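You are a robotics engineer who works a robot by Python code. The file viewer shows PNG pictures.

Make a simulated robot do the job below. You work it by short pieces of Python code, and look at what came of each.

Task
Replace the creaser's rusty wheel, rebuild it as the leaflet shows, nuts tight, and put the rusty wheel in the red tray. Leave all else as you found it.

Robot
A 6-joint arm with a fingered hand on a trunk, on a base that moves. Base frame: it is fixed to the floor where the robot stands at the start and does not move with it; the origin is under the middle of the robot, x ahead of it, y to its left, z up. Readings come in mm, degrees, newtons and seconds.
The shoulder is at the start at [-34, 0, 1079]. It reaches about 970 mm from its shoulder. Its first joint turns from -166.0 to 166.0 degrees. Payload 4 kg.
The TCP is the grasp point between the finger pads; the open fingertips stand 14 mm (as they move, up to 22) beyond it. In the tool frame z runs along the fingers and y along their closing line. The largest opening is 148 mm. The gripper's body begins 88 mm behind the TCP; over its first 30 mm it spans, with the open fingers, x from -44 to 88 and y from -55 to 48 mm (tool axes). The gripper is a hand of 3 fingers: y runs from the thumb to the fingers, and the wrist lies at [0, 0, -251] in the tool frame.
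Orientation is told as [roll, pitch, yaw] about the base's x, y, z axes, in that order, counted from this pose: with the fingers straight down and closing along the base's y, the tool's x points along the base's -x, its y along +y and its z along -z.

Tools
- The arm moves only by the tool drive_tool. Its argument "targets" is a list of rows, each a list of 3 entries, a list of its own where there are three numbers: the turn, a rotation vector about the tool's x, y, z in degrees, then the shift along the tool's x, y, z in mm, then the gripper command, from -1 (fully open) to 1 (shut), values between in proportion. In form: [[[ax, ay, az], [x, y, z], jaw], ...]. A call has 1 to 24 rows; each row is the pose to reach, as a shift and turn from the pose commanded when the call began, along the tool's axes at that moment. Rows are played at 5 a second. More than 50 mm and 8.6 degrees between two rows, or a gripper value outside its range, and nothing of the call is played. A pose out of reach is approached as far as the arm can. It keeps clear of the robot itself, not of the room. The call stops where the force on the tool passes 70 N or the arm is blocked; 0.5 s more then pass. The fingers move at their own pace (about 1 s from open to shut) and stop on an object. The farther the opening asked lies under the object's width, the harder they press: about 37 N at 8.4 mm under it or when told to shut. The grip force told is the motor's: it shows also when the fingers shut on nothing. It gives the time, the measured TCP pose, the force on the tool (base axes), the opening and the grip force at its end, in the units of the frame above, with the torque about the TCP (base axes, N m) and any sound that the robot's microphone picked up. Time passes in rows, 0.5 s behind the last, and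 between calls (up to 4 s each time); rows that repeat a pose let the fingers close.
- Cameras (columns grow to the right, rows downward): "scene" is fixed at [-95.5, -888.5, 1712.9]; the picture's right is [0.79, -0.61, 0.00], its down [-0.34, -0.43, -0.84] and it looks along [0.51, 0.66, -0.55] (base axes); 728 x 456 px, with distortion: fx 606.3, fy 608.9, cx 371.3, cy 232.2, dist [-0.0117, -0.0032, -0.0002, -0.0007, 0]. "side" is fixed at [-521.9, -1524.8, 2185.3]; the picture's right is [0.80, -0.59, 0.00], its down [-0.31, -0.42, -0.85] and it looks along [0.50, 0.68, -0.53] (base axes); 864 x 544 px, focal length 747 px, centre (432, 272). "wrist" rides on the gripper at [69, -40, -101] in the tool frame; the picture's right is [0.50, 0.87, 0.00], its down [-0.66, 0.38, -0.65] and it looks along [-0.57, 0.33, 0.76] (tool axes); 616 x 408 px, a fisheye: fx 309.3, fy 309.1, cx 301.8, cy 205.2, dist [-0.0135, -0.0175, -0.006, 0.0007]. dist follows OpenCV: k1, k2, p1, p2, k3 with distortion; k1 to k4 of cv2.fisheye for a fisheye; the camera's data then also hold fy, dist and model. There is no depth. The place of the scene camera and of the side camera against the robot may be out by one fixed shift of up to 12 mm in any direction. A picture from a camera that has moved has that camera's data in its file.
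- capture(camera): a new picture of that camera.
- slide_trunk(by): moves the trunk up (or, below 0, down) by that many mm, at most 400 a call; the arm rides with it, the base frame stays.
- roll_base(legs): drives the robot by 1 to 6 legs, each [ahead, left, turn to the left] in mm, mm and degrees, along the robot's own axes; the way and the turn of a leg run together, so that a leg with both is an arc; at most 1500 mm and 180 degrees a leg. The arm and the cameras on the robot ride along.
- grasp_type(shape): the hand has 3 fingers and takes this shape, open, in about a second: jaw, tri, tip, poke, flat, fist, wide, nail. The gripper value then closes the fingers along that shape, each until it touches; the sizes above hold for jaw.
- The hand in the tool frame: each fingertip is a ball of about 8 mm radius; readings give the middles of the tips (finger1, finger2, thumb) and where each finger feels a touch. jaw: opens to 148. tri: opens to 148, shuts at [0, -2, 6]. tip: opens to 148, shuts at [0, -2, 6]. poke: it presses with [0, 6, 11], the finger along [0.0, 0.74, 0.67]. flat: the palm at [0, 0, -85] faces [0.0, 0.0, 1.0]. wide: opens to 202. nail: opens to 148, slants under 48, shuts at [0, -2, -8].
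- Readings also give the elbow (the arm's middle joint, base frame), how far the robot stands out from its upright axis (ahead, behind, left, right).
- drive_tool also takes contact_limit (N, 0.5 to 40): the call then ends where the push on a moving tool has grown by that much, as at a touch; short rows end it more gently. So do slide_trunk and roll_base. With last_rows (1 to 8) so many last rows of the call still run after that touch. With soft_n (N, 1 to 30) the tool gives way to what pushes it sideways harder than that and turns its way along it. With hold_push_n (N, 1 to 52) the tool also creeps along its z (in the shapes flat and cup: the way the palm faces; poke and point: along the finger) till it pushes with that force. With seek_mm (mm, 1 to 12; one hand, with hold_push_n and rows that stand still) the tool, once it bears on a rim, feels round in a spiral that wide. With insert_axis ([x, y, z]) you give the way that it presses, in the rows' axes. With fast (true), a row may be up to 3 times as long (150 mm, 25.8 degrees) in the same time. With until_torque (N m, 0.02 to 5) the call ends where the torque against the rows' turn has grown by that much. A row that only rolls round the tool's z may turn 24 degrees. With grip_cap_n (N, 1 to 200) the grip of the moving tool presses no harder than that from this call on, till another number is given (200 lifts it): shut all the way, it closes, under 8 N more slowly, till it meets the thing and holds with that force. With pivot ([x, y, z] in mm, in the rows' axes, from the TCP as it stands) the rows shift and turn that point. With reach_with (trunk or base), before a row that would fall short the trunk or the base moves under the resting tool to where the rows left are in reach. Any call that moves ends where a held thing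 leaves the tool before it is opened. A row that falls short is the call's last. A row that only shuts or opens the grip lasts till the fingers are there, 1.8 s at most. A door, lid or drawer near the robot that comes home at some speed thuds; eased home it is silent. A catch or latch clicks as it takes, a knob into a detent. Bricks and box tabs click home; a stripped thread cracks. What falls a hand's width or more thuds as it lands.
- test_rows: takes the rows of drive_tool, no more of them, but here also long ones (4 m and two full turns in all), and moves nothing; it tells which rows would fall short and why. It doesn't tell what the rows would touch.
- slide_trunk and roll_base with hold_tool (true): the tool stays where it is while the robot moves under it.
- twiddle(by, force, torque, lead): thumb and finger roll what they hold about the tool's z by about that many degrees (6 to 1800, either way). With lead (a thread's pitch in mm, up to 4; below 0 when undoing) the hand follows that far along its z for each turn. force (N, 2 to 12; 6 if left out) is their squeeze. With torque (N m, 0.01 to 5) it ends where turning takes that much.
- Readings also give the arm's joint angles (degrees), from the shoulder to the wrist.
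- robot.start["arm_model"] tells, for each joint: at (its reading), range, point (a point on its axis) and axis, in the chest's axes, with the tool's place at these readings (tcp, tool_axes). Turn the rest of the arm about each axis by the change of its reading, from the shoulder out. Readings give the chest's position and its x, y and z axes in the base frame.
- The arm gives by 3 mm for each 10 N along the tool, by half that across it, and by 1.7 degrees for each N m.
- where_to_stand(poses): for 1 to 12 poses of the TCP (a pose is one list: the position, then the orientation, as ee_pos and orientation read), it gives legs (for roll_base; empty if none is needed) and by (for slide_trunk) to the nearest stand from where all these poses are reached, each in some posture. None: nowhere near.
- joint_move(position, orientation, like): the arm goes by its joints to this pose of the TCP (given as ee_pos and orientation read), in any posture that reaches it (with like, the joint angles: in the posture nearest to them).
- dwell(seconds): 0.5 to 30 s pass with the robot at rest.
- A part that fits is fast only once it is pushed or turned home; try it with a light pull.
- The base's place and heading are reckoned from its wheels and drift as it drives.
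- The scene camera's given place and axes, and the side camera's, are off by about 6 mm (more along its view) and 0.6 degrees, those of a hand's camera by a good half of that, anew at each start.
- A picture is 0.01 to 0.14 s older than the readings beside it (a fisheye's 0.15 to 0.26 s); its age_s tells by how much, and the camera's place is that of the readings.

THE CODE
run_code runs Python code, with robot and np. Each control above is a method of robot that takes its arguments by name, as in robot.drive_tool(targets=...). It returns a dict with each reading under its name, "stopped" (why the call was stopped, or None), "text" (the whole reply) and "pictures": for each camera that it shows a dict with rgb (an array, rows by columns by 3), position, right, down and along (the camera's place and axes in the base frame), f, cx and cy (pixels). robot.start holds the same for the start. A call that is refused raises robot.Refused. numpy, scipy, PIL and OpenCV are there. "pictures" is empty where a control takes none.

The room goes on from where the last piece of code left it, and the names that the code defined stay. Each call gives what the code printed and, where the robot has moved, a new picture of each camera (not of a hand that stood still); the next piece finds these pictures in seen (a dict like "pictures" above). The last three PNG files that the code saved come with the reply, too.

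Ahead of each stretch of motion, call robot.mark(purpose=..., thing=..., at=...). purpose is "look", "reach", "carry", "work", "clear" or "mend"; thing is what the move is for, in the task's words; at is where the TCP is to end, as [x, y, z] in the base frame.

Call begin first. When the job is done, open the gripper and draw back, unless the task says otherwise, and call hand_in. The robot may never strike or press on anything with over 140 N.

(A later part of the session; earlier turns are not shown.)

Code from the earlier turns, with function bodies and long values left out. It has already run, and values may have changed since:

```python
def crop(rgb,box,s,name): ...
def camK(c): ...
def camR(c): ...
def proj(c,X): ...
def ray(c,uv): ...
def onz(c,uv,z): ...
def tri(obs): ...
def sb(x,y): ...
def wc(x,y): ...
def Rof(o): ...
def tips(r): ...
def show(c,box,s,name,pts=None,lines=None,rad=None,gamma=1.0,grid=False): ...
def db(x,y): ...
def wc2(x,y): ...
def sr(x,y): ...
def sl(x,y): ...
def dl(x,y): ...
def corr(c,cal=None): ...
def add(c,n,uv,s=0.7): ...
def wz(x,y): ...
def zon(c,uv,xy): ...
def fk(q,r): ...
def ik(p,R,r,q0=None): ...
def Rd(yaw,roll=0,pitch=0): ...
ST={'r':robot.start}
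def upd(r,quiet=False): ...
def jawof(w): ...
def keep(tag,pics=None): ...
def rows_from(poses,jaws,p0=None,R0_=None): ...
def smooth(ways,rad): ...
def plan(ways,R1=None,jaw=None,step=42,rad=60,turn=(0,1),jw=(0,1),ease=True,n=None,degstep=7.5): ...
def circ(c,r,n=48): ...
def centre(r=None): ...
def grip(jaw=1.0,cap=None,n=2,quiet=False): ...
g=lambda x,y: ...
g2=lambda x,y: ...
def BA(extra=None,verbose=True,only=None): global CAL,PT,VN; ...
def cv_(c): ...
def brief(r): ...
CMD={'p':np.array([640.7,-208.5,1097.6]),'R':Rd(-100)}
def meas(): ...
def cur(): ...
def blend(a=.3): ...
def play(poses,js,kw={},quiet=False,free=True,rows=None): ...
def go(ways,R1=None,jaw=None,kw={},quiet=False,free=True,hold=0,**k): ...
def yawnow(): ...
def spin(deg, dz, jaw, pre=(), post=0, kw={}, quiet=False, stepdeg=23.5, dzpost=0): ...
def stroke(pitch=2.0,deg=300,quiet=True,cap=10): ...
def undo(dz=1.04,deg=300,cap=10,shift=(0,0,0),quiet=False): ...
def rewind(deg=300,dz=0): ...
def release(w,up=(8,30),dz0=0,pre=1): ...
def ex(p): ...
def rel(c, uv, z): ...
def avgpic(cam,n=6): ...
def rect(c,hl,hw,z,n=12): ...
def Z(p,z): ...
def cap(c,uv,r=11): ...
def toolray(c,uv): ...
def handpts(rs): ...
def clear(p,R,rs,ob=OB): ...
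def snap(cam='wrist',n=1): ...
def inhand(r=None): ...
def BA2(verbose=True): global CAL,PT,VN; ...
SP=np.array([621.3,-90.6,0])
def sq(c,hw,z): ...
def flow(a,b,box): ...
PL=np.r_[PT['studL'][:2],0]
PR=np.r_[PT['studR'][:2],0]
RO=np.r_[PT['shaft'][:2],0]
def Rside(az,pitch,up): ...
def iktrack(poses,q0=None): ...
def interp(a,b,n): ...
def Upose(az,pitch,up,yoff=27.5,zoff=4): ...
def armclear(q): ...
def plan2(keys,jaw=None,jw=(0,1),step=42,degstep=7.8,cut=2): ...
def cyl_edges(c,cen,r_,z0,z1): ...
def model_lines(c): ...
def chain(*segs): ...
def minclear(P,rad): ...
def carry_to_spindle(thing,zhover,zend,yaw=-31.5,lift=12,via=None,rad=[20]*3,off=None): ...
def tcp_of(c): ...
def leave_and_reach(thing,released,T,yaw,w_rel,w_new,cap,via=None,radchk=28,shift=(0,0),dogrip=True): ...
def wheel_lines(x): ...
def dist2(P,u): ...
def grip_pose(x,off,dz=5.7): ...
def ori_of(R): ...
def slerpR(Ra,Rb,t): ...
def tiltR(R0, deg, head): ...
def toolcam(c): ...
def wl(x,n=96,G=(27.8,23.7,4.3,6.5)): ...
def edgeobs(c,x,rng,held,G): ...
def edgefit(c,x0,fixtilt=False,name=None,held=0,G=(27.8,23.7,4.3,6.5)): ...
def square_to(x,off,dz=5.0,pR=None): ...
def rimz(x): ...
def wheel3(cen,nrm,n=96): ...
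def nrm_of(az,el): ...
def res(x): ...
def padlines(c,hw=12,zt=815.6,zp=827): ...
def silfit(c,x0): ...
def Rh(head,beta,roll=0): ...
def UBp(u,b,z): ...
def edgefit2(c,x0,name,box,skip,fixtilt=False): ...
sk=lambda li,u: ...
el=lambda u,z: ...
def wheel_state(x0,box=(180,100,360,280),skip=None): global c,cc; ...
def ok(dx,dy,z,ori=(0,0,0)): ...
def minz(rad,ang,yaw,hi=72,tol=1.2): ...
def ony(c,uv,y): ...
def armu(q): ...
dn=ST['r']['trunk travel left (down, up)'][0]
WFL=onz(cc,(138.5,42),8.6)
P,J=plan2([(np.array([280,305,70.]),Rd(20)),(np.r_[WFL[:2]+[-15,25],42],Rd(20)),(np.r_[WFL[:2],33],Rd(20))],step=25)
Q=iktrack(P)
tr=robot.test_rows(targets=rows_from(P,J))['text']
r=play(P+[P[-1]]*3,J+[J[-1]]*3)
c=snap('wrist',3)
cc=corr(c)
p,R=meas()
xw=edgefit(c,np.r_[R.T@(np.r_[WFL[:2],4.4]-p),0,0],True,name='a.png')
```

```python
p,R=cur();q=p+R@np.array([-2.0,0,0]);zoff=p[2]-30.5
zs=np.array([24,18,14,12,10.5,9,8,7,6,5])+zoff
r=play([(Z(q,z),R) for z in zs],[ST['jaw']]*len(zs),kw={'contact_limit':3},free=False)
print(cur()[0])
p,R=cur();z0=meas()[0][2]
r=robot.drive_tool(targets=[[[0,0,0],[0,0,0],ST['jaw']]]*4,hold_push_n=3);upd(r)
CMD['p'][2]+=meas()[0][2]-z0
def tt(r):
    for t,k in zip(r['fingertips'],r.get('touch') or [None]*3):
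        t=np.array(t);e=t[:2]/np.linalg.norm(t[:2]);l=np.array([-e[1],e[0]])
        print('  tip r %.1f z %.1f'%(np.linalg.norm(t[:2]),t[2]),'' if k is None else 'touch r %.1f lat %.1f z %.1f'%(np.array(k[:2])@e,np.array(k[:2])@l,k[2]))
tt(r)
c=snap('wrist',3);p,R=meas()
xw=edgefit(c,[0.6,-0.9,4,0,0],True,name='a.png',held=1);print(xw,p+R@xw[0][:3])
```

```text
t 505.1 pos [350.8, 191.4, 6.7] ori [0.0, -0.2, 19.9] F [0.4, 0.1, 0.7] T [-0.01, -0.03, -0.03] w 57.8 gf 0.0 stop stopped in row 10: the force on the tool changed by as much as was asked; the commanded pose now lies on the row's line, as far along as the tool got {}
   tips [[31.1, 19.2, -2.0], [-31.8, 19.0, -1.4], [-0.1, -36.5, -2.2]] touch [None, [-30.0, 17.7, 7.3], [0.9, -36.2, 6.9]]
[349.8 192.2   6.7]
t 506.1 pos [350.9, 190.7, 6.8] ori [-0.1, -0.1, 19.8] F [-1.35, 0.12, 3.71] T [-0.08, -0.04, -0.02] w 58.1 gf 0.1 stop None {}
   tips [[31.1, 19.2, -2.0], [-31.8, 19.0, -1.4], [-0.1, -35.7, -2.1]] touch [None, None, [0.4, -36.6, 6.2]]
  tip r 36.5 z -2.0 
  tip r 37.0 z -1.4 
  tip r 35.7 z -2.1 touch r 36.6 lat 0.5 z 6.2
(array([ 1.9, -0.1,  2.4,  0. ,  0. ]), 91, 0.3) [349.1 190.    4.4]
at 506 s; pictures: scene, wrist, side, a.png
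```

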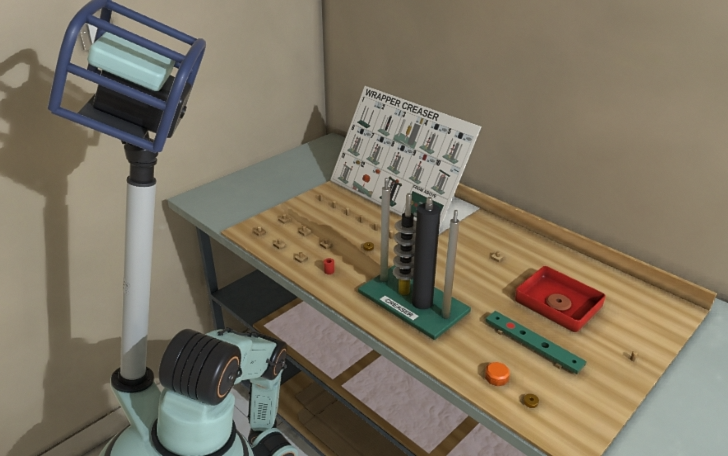

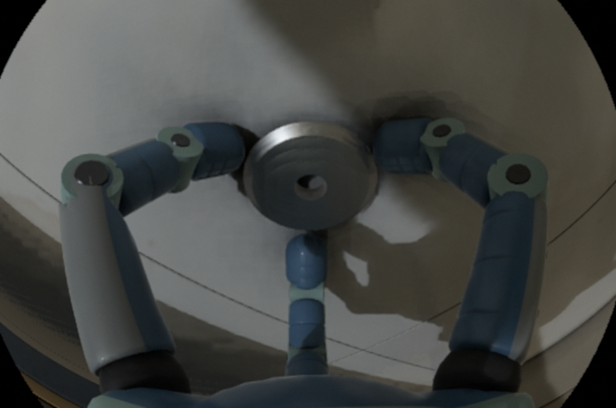

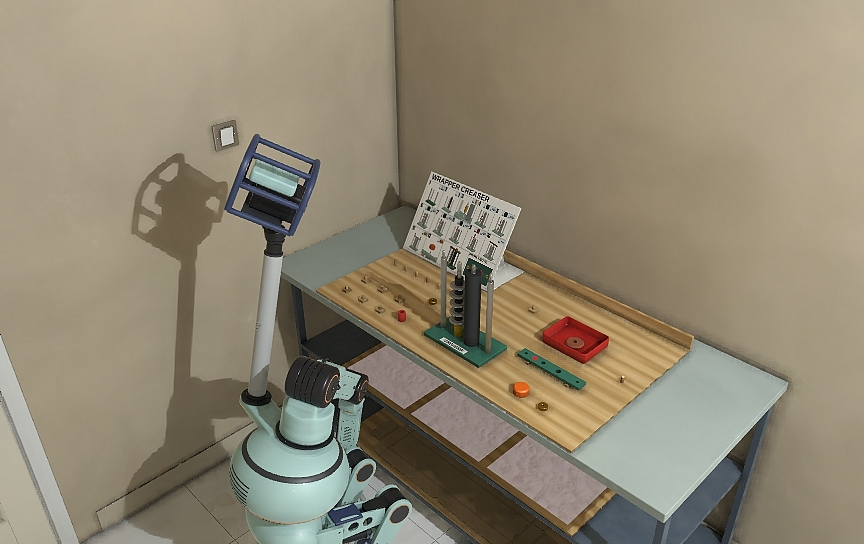

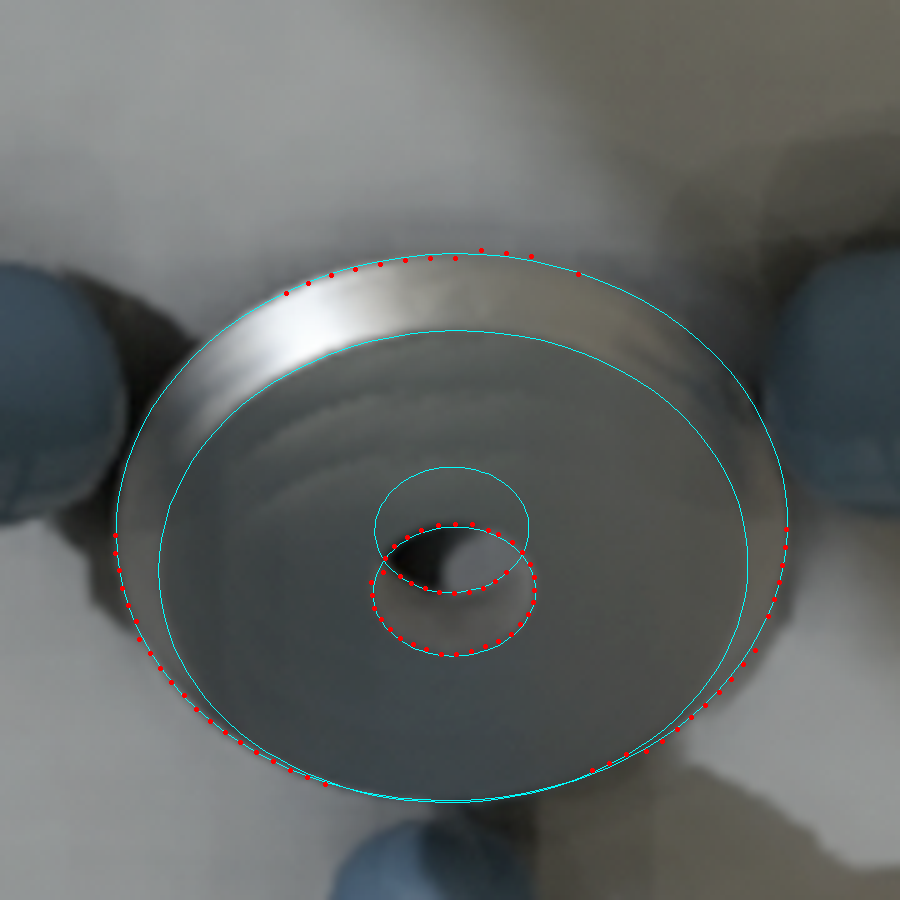

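```python
p,R=cur();d=R@np.array([.7,.5,0])
r=play([(p+d*.5+[0,0,-1.2],R),(p+d+[0,0,-2.6],R),(p+d+[0,0,-2.8],R),(p+d+[0,0,-2.8],R)],[jawof(53.5)]*4,kw={'grip_cap_n':7},free=False);tt(r)
c=snap('wrist',3);p,R=meas()
xw=edgefit(c,[1,-0.6,0,0,0],True,name='a.png',held=1);print(xw,p+R@xw[0][:3])
```

```text
t 507.0 pos [350.6, 190.8, 4.1] ori [0.0, -0.1, 19.8] F [0.3, 0.6, 3.3] T [0.01, 0.03, 0.0] w 53.9 gf 4.6 stop None {}
   tips [[27.7, 16.2, -4.6], [-27.4, 16.1, -3.8], [0.2, -32.9, -4.5]] touch [[25.1, 12.5, -0.1], [-24.1, 13.7, 0.0], [-1.1, -27.9, 1.1]]
  tip r 32.1 z -4.6 touch r 28.0 lat -1.9 z -0.1
  tip r 31.8 z -3.8 touch r 27.7 lat 0.4 z 0.0
  tip r 32.9 z -4.5 touch r 27.9 lat -1.3 z 1.1
(array([ 0.9, -1.3,  0.2,  0. ,  0. ]), 90, 0.31) [350.2 189.3   3.9]
at 507 s; pictures: scene, wrist, side, a.png
```

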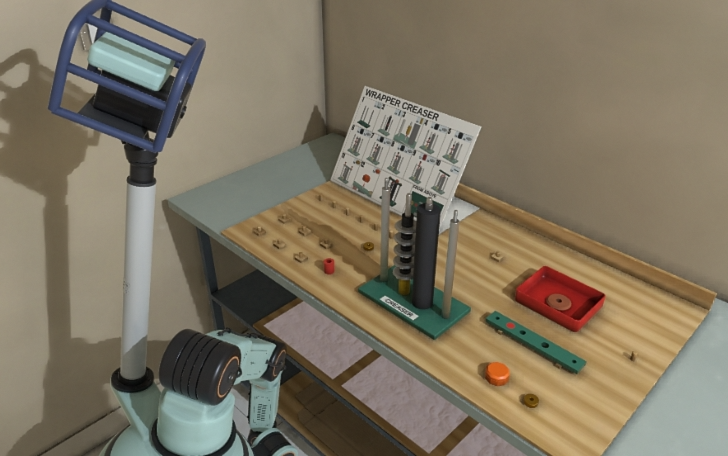

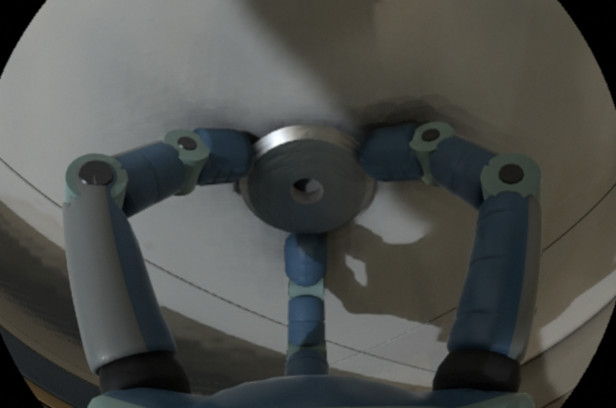

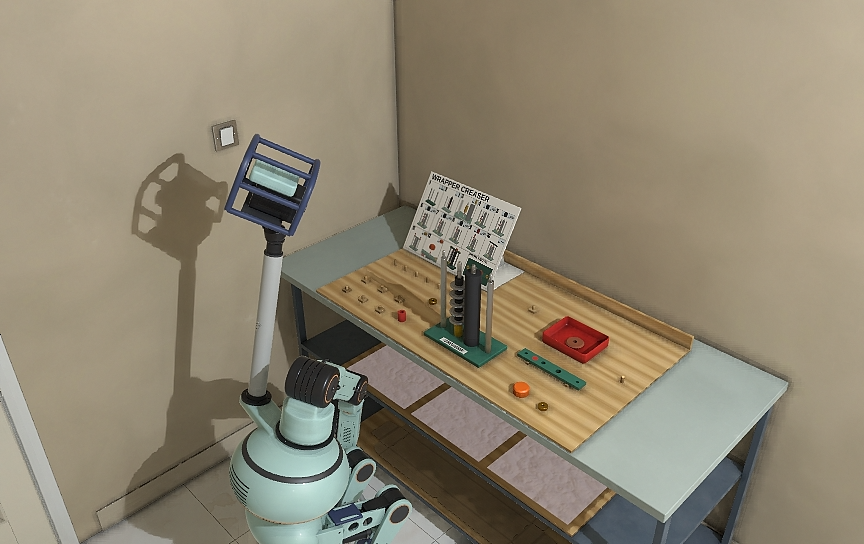

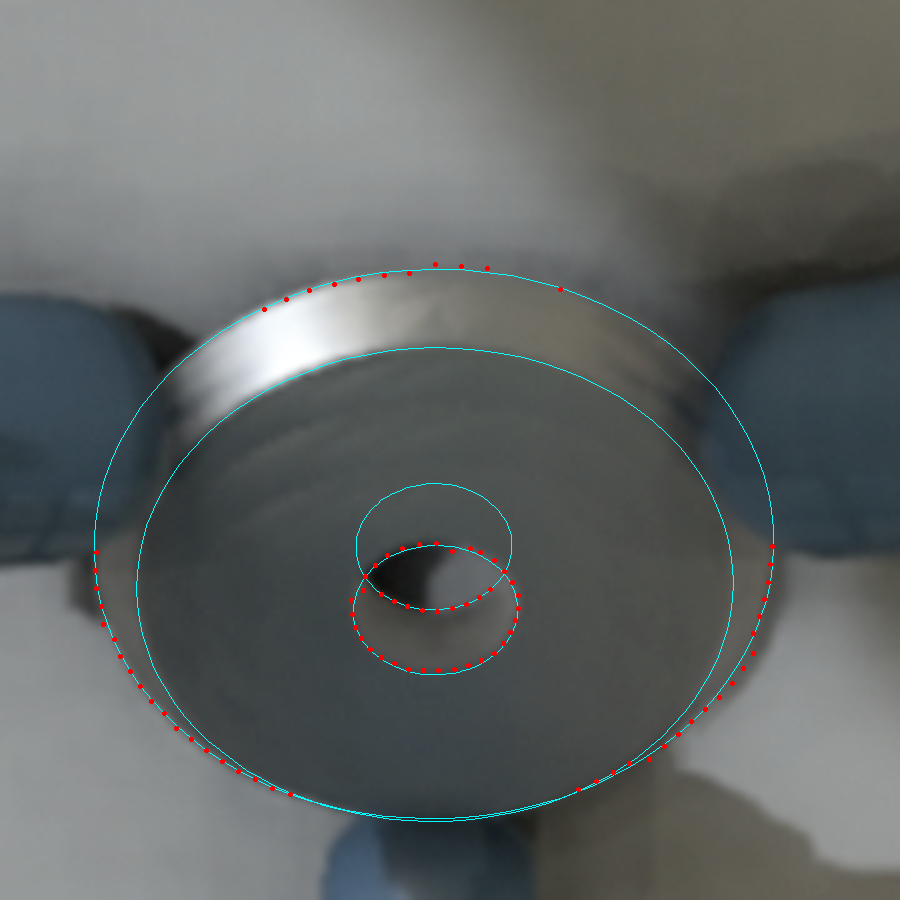

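```python
p,R=cur()
r=play([(p+[0,0,-.8],R),(p+[0,0,-1.6],R),(p+[0,0,-1.6],R),(p+[0,0,-1.6],R),(p+[0,0,-1.6],R)],[ST['jaw'],1,1,1,1],kw={'grip_cap_n':8},free=False);tt(r)
c=snap('wrist',3);p,R=meas()
xw=edgefit(c,[1,-1,-1,0,0],False,name='a.png',held=1);print(xw,p+R@xw[0][:3])
```

```text
t 508.1 pos [351.2, 190.1, 4.6] ori [0.0, -0.1, 19.8] F [-1.96, -0.55, 10.45] T [0.04, 0.03, 0.0] w 53.4 gf 4.8 stop None {}
   tips [[27.7, 16.2, -4.6], [-27.4, 16.1, -3.8], [0.2, -32.9, -4.5]] touch [[24.6, 14.5, 1.4], [-23.2, 15.4, 1.7], [0.6, -29.3, 2.4]]
  tip r 32.1 z -4.6 touch r 28.6 lat 0.1 z 1.4
  tip r 31.8 z -3.8 touch r 27.8 lat -1.5 z 1.7
  tip r 32.9 z -4.5 touch r 29.3 lat 0.4 z 2.4
(array([ 1.3, -1.3, -0.2, -0.3, -0.5]), 89, 0.29) [350.4 188.4   4.8]
at 508 s; pictures: scene, wrist, side, a.png
```

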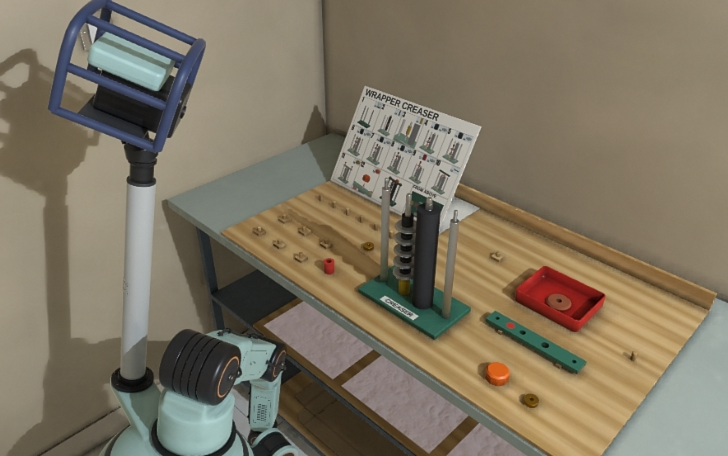

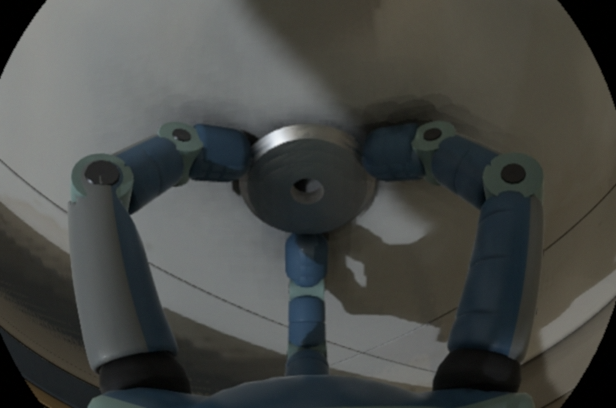

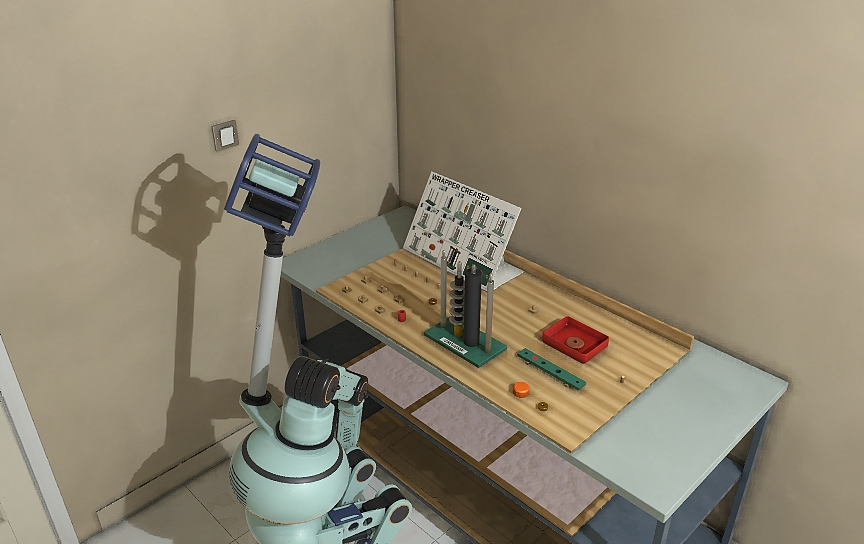

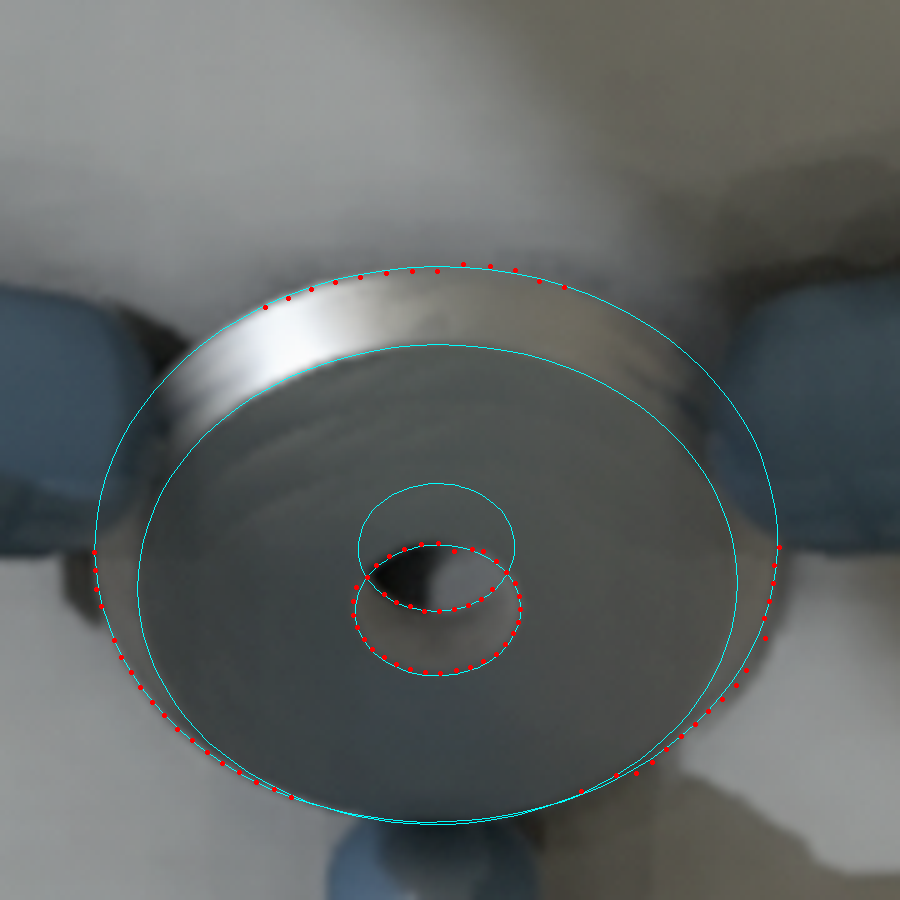

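```python
p,R=cur()
r=play([(p+[0,0,z],R) for z in (1,2,3,4.5,6,7.5,7.5,7.5)],[1.0]*8,free=False);tt(r)
c=snap('wrist',3);p,R=meas()
xw=edgefit(c,[1,-1,1,0,0],False,name='a.png',held=1);print(xw,p+R@xw[0][:3])
```

```text
t 510.4 pos [349.2, 190.1, 10.6] ori [0.0, -0.2, 19.9] F [-0.1, 0.2, -1.12] T [-0.01, 0.0, 0.04] w 51.4 gf 8.2 stop None {}
   tips [[26.7, 15.6, -5.7], [-26.6, 15.8, -5.7], [-0.1, -32.8, -5.3]] touch [[23.3, 11.2, 0.9], [-22.2, 14.9, 1.2], [-2.0, -27.3, 0.5]]
  tip r 30.9 z -5.7 touch r 25.8 lat -2.1 z 0.9
  tip r 30.9 z -5.7 touch r 26.7 lat -1.5 z 1.2
  tip r 32.8 z -5.3 touch r 27.3 lat -1.9 z 0.5
(array([ 1.2, -1.3,  0.9,  0.9, -0.4]), 77, 0.22) [348.5 188.5   9.7]
at 510 s; pictures: scene, wrist, side, a.png
```

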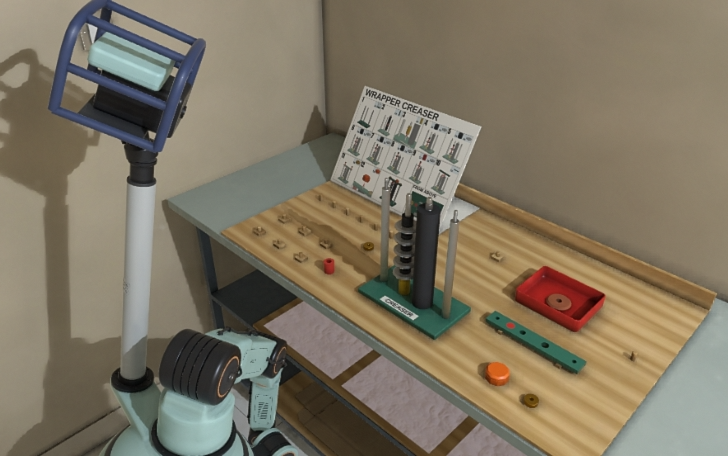

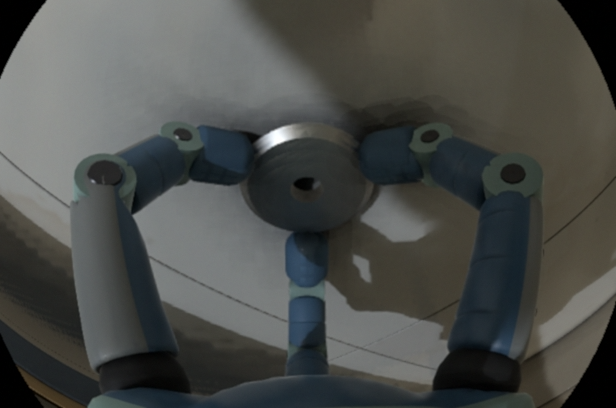

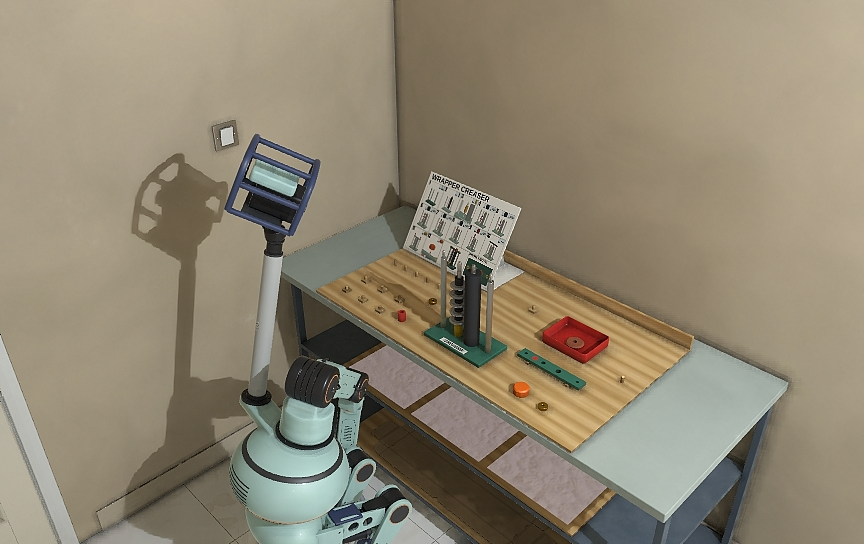

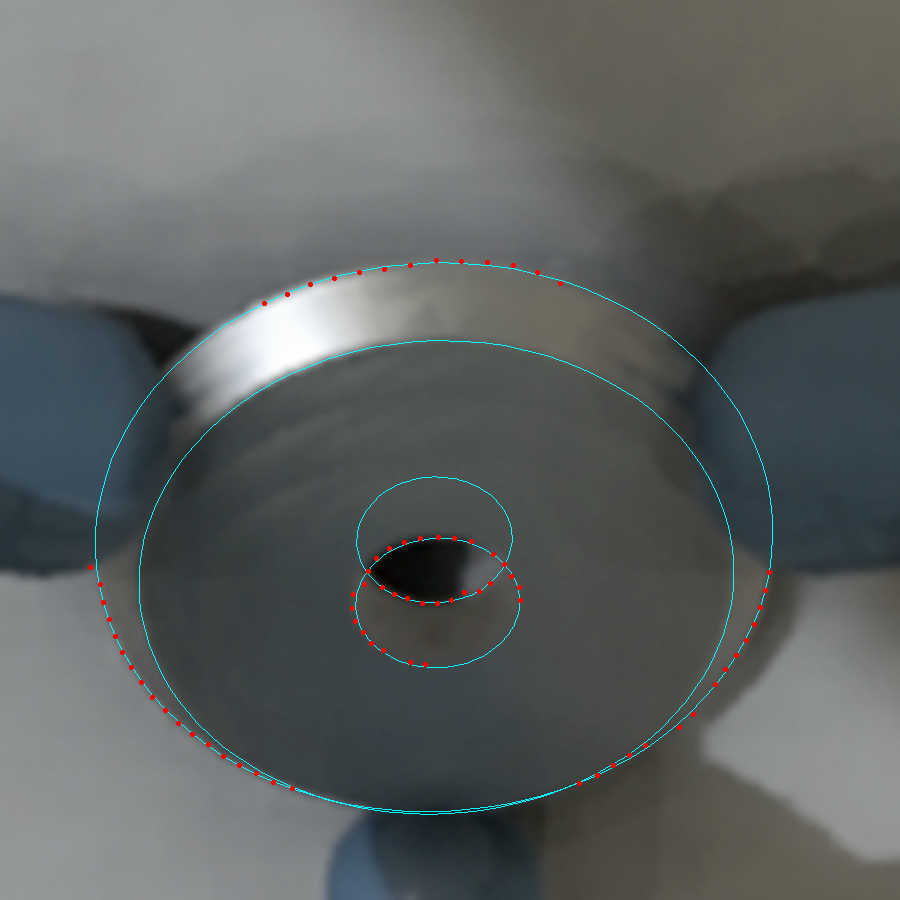

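```python
ref=c['rgb'].astype(float)
r=robot.dwell(seconds=4);upd(r);tt(r)
c=snap('wrist',3);p,R=meas()
xw=edgefit(c,xw[0],False,name='a.png',held=1);print(xw,p+R@xw[0][:3],edgefit(c,np.r_[xw[0][:3],0,0],True,held=1))
import cv2
def shift(a,b,box=(250,120,365,235)):
    f=lambda im:cv2.cvtColor(im[box[1]:box[3],box[0]:box[2]].astype(np.float32),cv2.COLOR_RGB2GRAY)
    M=np.eye(2,3,dtype=np.float32);cc_,M=cv2.findTransformECC(f(a),f(b),M,cv2.MOTION_TRANSLATION,(3,100,1e-6));return M[:,2].round(2),round(cc_,3)
print(shift(ref,c['rgb'].astype(float),(268,122,345,232)))
```

```text
t 514.4 pos [349.1, 189.9, 10.6] ori [0.0, -0.1, 19.9] F [-0.05, -0.21, -1.21] T [0.0, -0.01, -0.01] w 51.4 gf 7.4 stop None {}
   tips [[26.0, 15.4, -5.4], [-26.6, 15.8, -5.7], [-0.1, -32.8, -5.3]] touch [[23.4, 10.7, 0.1], [-22.3, 13.8, 1.6], [-1.9, -27.8, 1.4]]
  tip r 30.2 z -5.4 touch r 25.6 lat -2.7 z 0.1
  tip r 30.9 z -5.7 touch r 26.2 lat -0.5 z 1.6
  tip r 32.8 z -5.3 touch r 27.8 lat -1.8 z 1.4
(array([ 0.7, -1.6,  1. ,  0.5, -0.5]), 74, 0.22) [349.  188.1   9.6] (array([ 0.8, -1.8,  0.9,  0. ,  0. ]), 71, 0.24)
(array([-0.9,  0.2], dtype=float32), 0.998)
at 514 s; pictures: scene, wrist, side, a.png
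```

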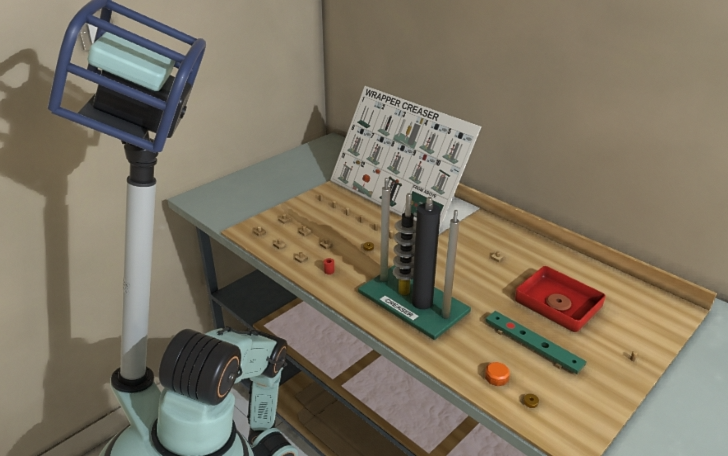

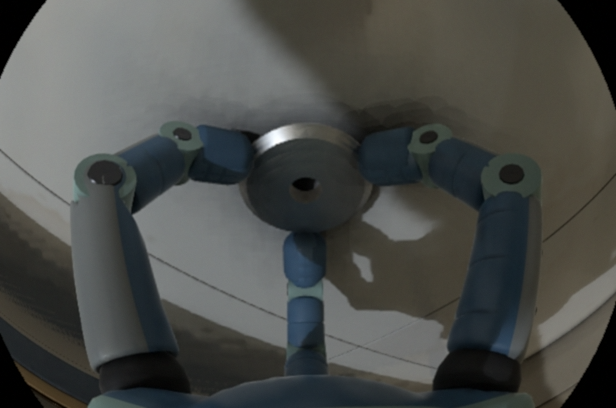

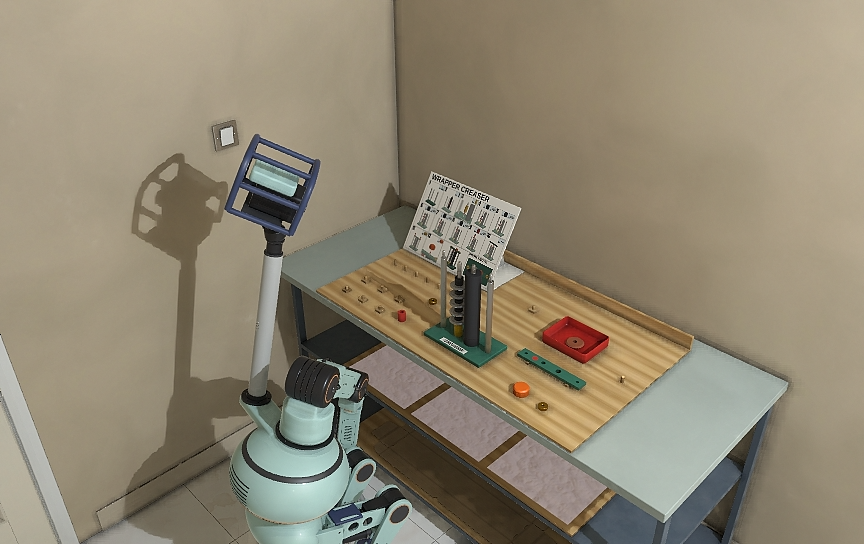

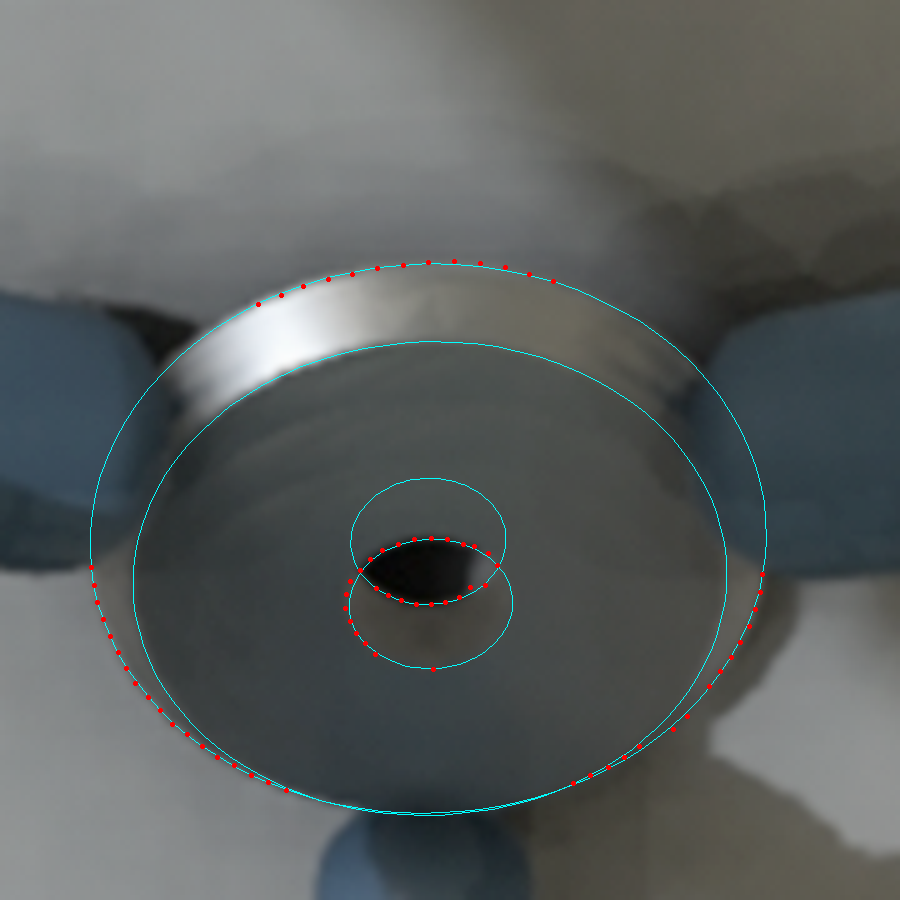

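```python
robot.mark(purpose="carry",thing="wheel",at=[621.0,-90.0,1036.0])
p,R=cur()
P,J=plan2([(np.r_[p[:2],40],Rd(20)),(np.array([290,290,65.]),Rd(20)),(np.array([270,320,130.]),Rd(20))],step=14)
Q=iktrack(P);print(len(P),min(armu(q[:7]) for q in Q))
tr=robot.test_rows(targets=rows_from(P,J))['text'];assert 'every row' in tr and min(armu(q[:7]) for q in Q)>12
r=play(P+[P[-1]],J+[J[-1]]);tt(r)
c=snap('wrist',2);xw=edgefit(c,xw[0],False,held=1);print(xw)
assert r['stopped'] is None and abs(xw[0][2]-1)<1 and r['grip_force']>5
p,R=cur()
r=robot.slide_trunk(by=231,contact_limit=15);upd(r);tt(r);print(r['trunk travel left (down, up)'])
CMD['p']=p+[0,0,231];blend(.5)
c=snap('wrist',2);xw=edgefit(c,xw[0],False,held=1,name='a.png');print(xw)
```

```text
17 17
t 518.2 pos [269.8, 318.3, 130.2] ori [0.0, -0.2, 19.9] F [0.4, 0.8, -1.3] T [0.01, 0.0, 0.01] w 51.5 gf 8.4 stop None {}
   tips [[27.4, 14.5, -5.7], [-26.6, 15.8, -5.7], [-0.1, -32.8, -5.3]] touch [[23.3, 11.2, 1.3], [-22.7, 13.8, 0.8], [-1.8, -28.0, 1.3]]
  tip r 31.0 z -5.7 touch r 25.8 lat -1.0 z 1.3
  tip r 30.9 z -5.7 touch r 26.6 lat -0.3 z 0.8
  tip r 32.8 z -5.3 touch r 28.0 lat -1.7 z 1.3
(array([ 0.3, -1.5,  2.1, -0.6, -1.9]), 69, 0.24)
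Traceback (most recent call last):
  File "code179", line 9, in <module>
    assert r['stopped'] is None and abs(xw[0][2]-1)<1 and r['grip_force']>5
           ^^^^^^^^^^^^^^^^^^^^^^^^^^^^^^^^^^^^^^^^^^^^^^^^^^^^^^^^^^^^^^^^
AssertionError
at 518 s; pictures: scene, wrist, side
```

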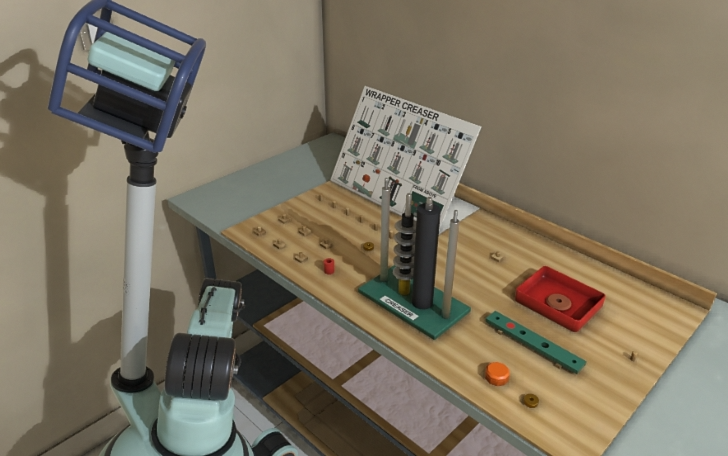

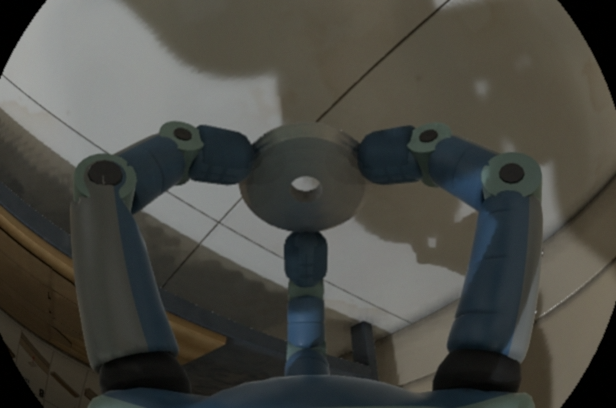

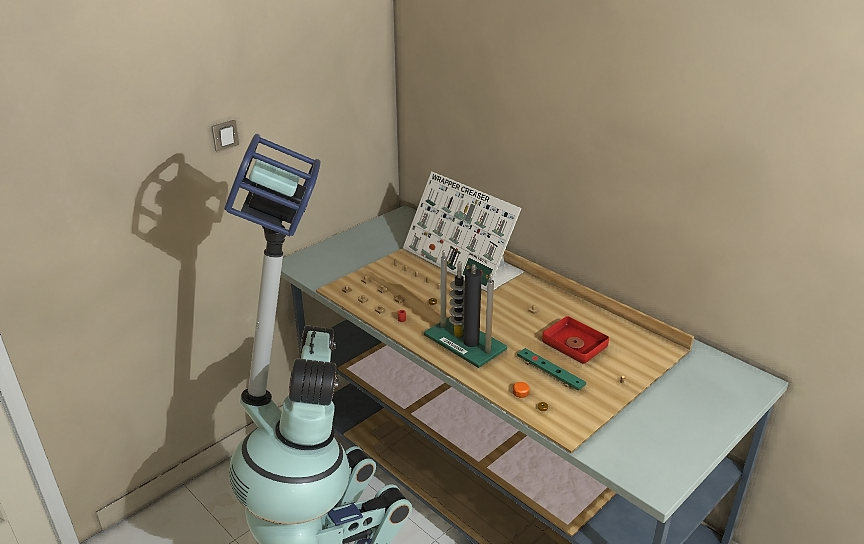

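```python
c=snap('wrist',5)
XH=np.array([0.8,-1.7,0.95,0.3,-0.3])
show(toolcam(c),(220,100,400,250),6,'a.png',lines=list(wl(XH)),gamma=.6)
print(edgefit(c,XH,True,held=1),edgefit(c,XH,False,held=1))
```

```text
(array([ 1.3, -1.9,  0.6,  0.3, -0.3]), 68, 0.31) (array([ 0.3, -1.5,  2.1, -0.6, -1.9]), 69, 0.25)
at 518 s; pictures: a.png
```

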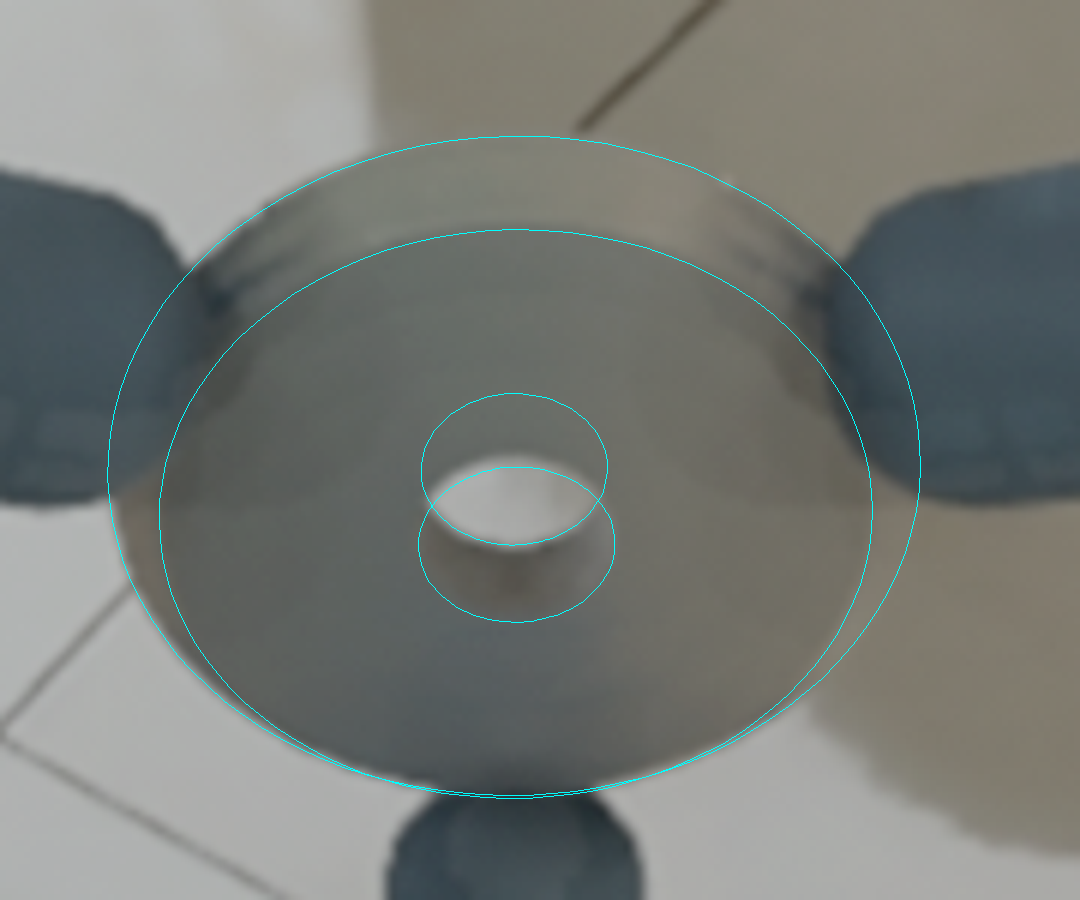

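```python
p,R=cur()
r=robot.slide_trunk(by=231,contact_limit=15);upd(r);tt(r);print(r['trunk travel left (down, up)'],r['chest position'])
CMD['p']=p+[0,0,231];blend(.5)
c=snap('wrist',3);print(edgefit(c,XH,True,held=1))
show(toolcam(c),(220,100,400,250),6,'a.png',lines=list(wl(XH)),gamma=.6)
P,J=plan2([(np.array([255,360,500.]),Rd(20)),(np.array([255,375,720.]),Rd(8)),(np.array([305,310,900.]),Rd(-10)),(np.array([450,230,960.]),Rd(-25))],step=36)
Q=iktrack(P);print(len(P));print(np.c_[Q.round(0),[armu(q[:7]) for q in Q]])
print(robot.test_rows(targets=rows_from(P[:24],J[:24]))['text'])
```

```text
t 533.1 pos [270.5, 318.2, 362.7] ori [0.0, -0.1, 19.9] F [0.3, 0.7, -1.0] T [-0.01, 0.02, 0.0] w 51.5 gf 8.1 stop None {}
   tips [[26.5, 15.1, -4.7], [-27.5, 14.6, -4.8], [-0.2, -30.2, -5.2]] touch [[24.0, 11.3, 2.2], [-22.0, 14.9, 2.2], [-2.6, -26.8, 0.8]]
  tip r 30.5 z -4.7 touch r 26.4 lat -2.1 z 2.2
  tip r 31.1 z -4.8 touch r 26.4 lat -2.8 z 2.2
  tip r 30.2 z -5.2 touch r 26.8 lat -2.4 z 0.8
[-229.0, 88.0] [92.2, -50.9, 1080.0]
(array([ 1.2, -1. ,  0.7,  0.3, -0.3]), 73, 0.39)
22
[[-59.  96.   0.  80. -93.   8.  43.   0.  61.]
 [-61.  91.   0.  85. -93.   8.  44.   0.  67.]
 [-62.  86.   0.  89. -89.   9.  41.   0.  73.]
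 [-64.  81.   0.  93. -84.   9.  38.   0.  79.]
 [-65.  76.   0.  97. -76.   9.  33.   0.  84.]
 [-66.  71.   0. 101. -68.  10.  27.   0.  84.]
 [-67.  66.   0. 105. -59.  10.  20.   0.  84.]
 [-68.  61.   0. 108. -50.  12.  14.   0.  84.]
 [-69.  56.   0. 110. -43.  13.   9.   0.  83.]
 [-69.  51.   0. 113. -36.  15.   4.   0.  81.]
 [-69.  46.   0. 115. -31.  18.   2.   0.  78.]
 [-69.  41.   0. 117. -26.  21.  -0.   0.  74.]
 [-68.  35.   0. 119. -23.  24.  -2.   0.  69.]
 [-67.  30.   0. 121. -20.  27.  -3.   0.  62.]
 [-66.  25.   0. 122. -18.  30.  -3.   0.  57.]
 [-64.  21.   0. 123. -16.  33.  -4.   0.  56.]
 [-61.  17.   0. 123. -14.  37.  -6.   0.  57.]
 [-57.  14.   0. 122. -13.  39.  -8.   0.  57.]
 [-53.  13.   0. 120. -12.  42. -11.   0.  60.]
 [-48.  12.   0. 118. -10.  44. -13.   0.  67.]
 [-45.  11.   0. 116.  -9.  46. -15.   0.  78.]
 [-43.  11.   0. 115.  -9.  47. -16.   0.  83.]]
every row is in reach
fingertips at the last pose, as now bent (base frame): [[433.0, 255.0, 965.0], [482.0, 232.0, 965.0], [438.0, 202.0, 966.0]]
at 533 s; pictures: scene, wrist, side, a.png
```

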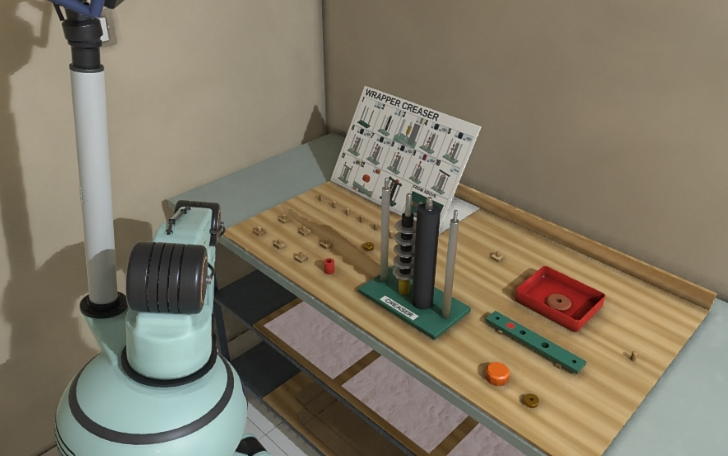

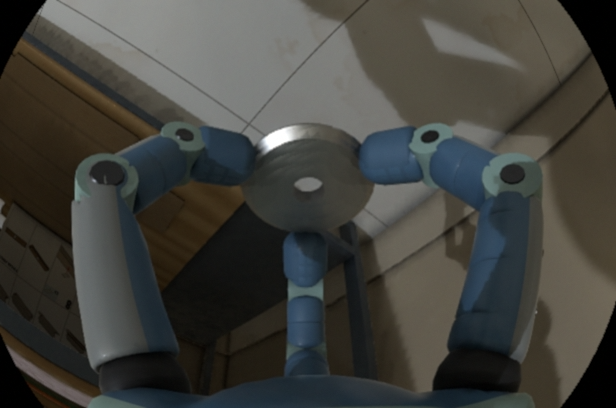

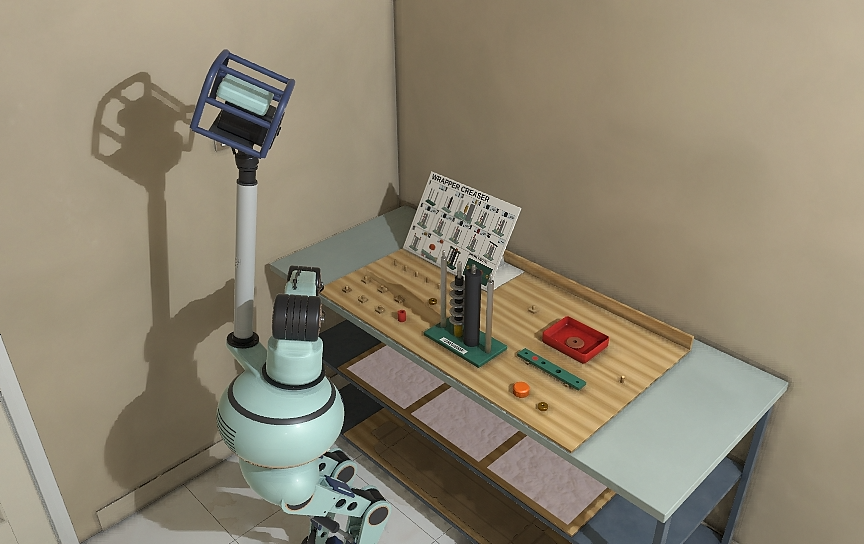

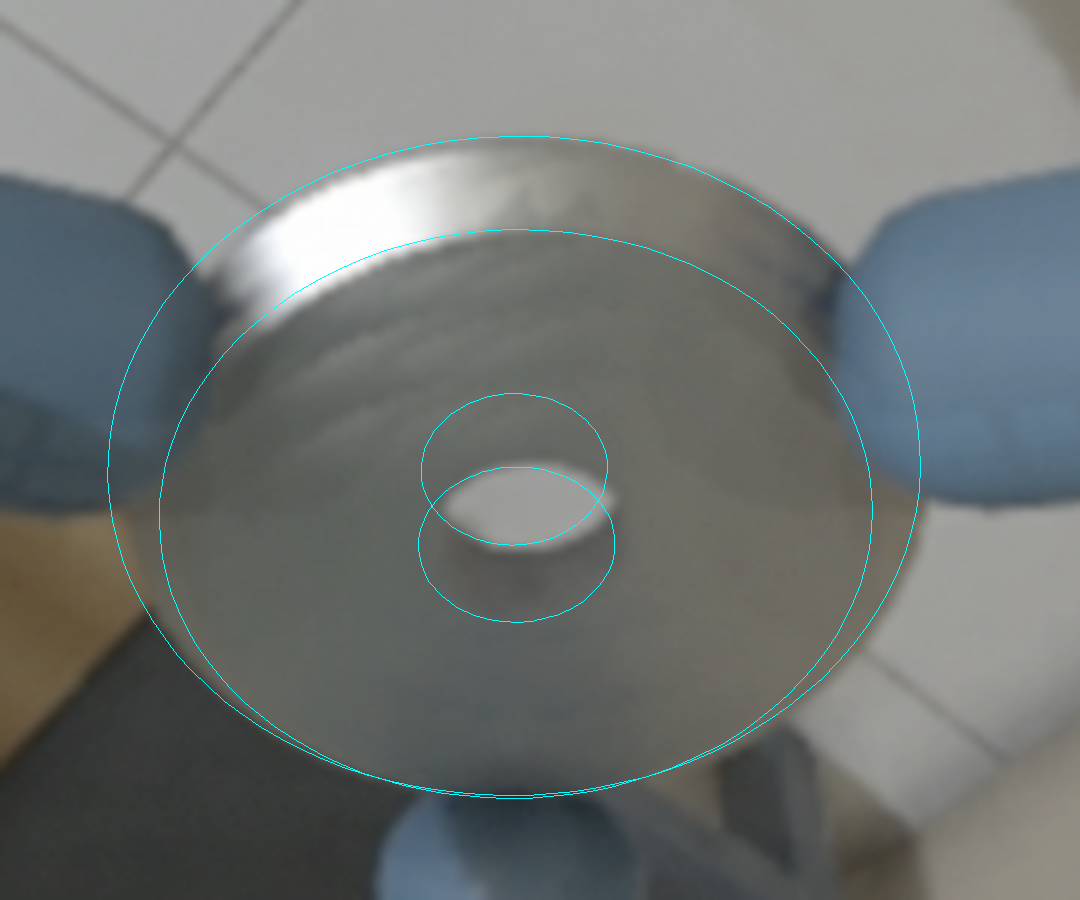

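```python
r=play(P,J);tt(r)
assert r['stopped'] is None and r['grip_force']>5 and r['grip_width']>48
R1=Rd(-32.3);o=R1@np.array([0.9,-1.3,0]);T=np.r_[SP[:2]-o[:2],1101]
P,J=chain(([[560,130,1120],[605,0,1135],Z(T,1138),T],R1,None,dict(step=28,rad=45)))
P+=[P[-1]]*3;J+=[J[-1]]*3
mc=minclear(P,[36]*3);print(len(P),T,{k:v[0] for k,v in mc.items()})
assert min(v[0] for v in mc.values())>8
r=play(P,J);tt(r);print(cur()[0])
c=snap('wrist',3);cc=corr(c);pc=tcp_of(c)[0]+[0,0,1.2];p,R=meas()
xw=edgefit(c,XH,True,held=1);print(xw,pc+R@xw[0][:3],pc)
show(cc,(250,50,360,160),8,'a.png',lines=[circ([*SP[:2],1030.4],6),circ([*SP[:2],1030.4],12.5),circ([*SP[:2],1008.4],12.5),circ([*SP[:2],1004],27.5)],grid=True,gamma=.6)
show(cc,(0,0,616,408),2,'b.png',lines=[circ([*PL[:2],1070],8),circ([*PR[:2],1070],8),circ([*RO[:2],1069.5],22.5),circ([539.6,94.5,838.3],12.5),circ([676,114.3,819.5],13.5)])
```

```text
t 538.7 pos [451.0, 230.5, 960.1] ori [-0.1, -0.1, -24.9] F [-0.6, -0.3, -1.8] T [0.02, -0.02, -0.01] w 51.1 gf 8.2 stop None {}
   tips [[25.8, 16.5, -6.3], [-27.6, 14.6, -6.1], [-0.2, -30.2, -5.2]] touch [[23.9, 11.4, 0.9], [-22.6, 16.4, 1.0], [-2.6, -26.5, 0.7]]
  tip r 30.6 z -6.3 touch r 26.3 lat -3.3 z 0.9
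  tip r 31.2 z -6.1 touch r 27.6 lat -3.9 z 1.0
  tip r 30.2 z -5.2 touch r 26.5 lat -2.4 z 0.7
22 [ 622.8  -90.  1101. ] {'roller': 19.3, 'shaft': 19.1, 'postL': 23.0, 'studL': 15.4, 'postR': 81.0, 'studR': 79.9, 'spindle': 23.0, 'low': 139.8}
t 543.3 pos [623.9, -89.0, 1099.3] ori [-0.2, -0.2, -32.2] F [0.04, 0.2, -1.38] T [0.0, 0.02, 0.01] w 51.1 gf 7.7 stop None {}
   tips [[26.9, 15.3, -5.6], [-27.6, 14.6, -6.1], [-0.2, -30.2, -5.2]] touch [[23.4, 10.7, 1.3], [-21.9, 15.6, 0.6], [-3.1, -27.1, 0.6]]
  tip r 30.9 z -5.6 touch r 25.6 lat -2.3 z 1.3
  tip r 31.2 z -6.1 touch r 26.7 lat -3.5 z 0.6
  tip r 30.2 z -5.2 touch r 27.1 lat -2.9 z 0.6
[ 623.1  -89.7 1100.5]
(array([ 1.5, -1.3, -0.2,  0.3, -0.3]), 89, 0.42) [ 621.9  -90.4 1099.7] [ 623.8  -90.2 1099.5]
at 543 s; pictures: scene, wrist, side, a.png, b.png
```

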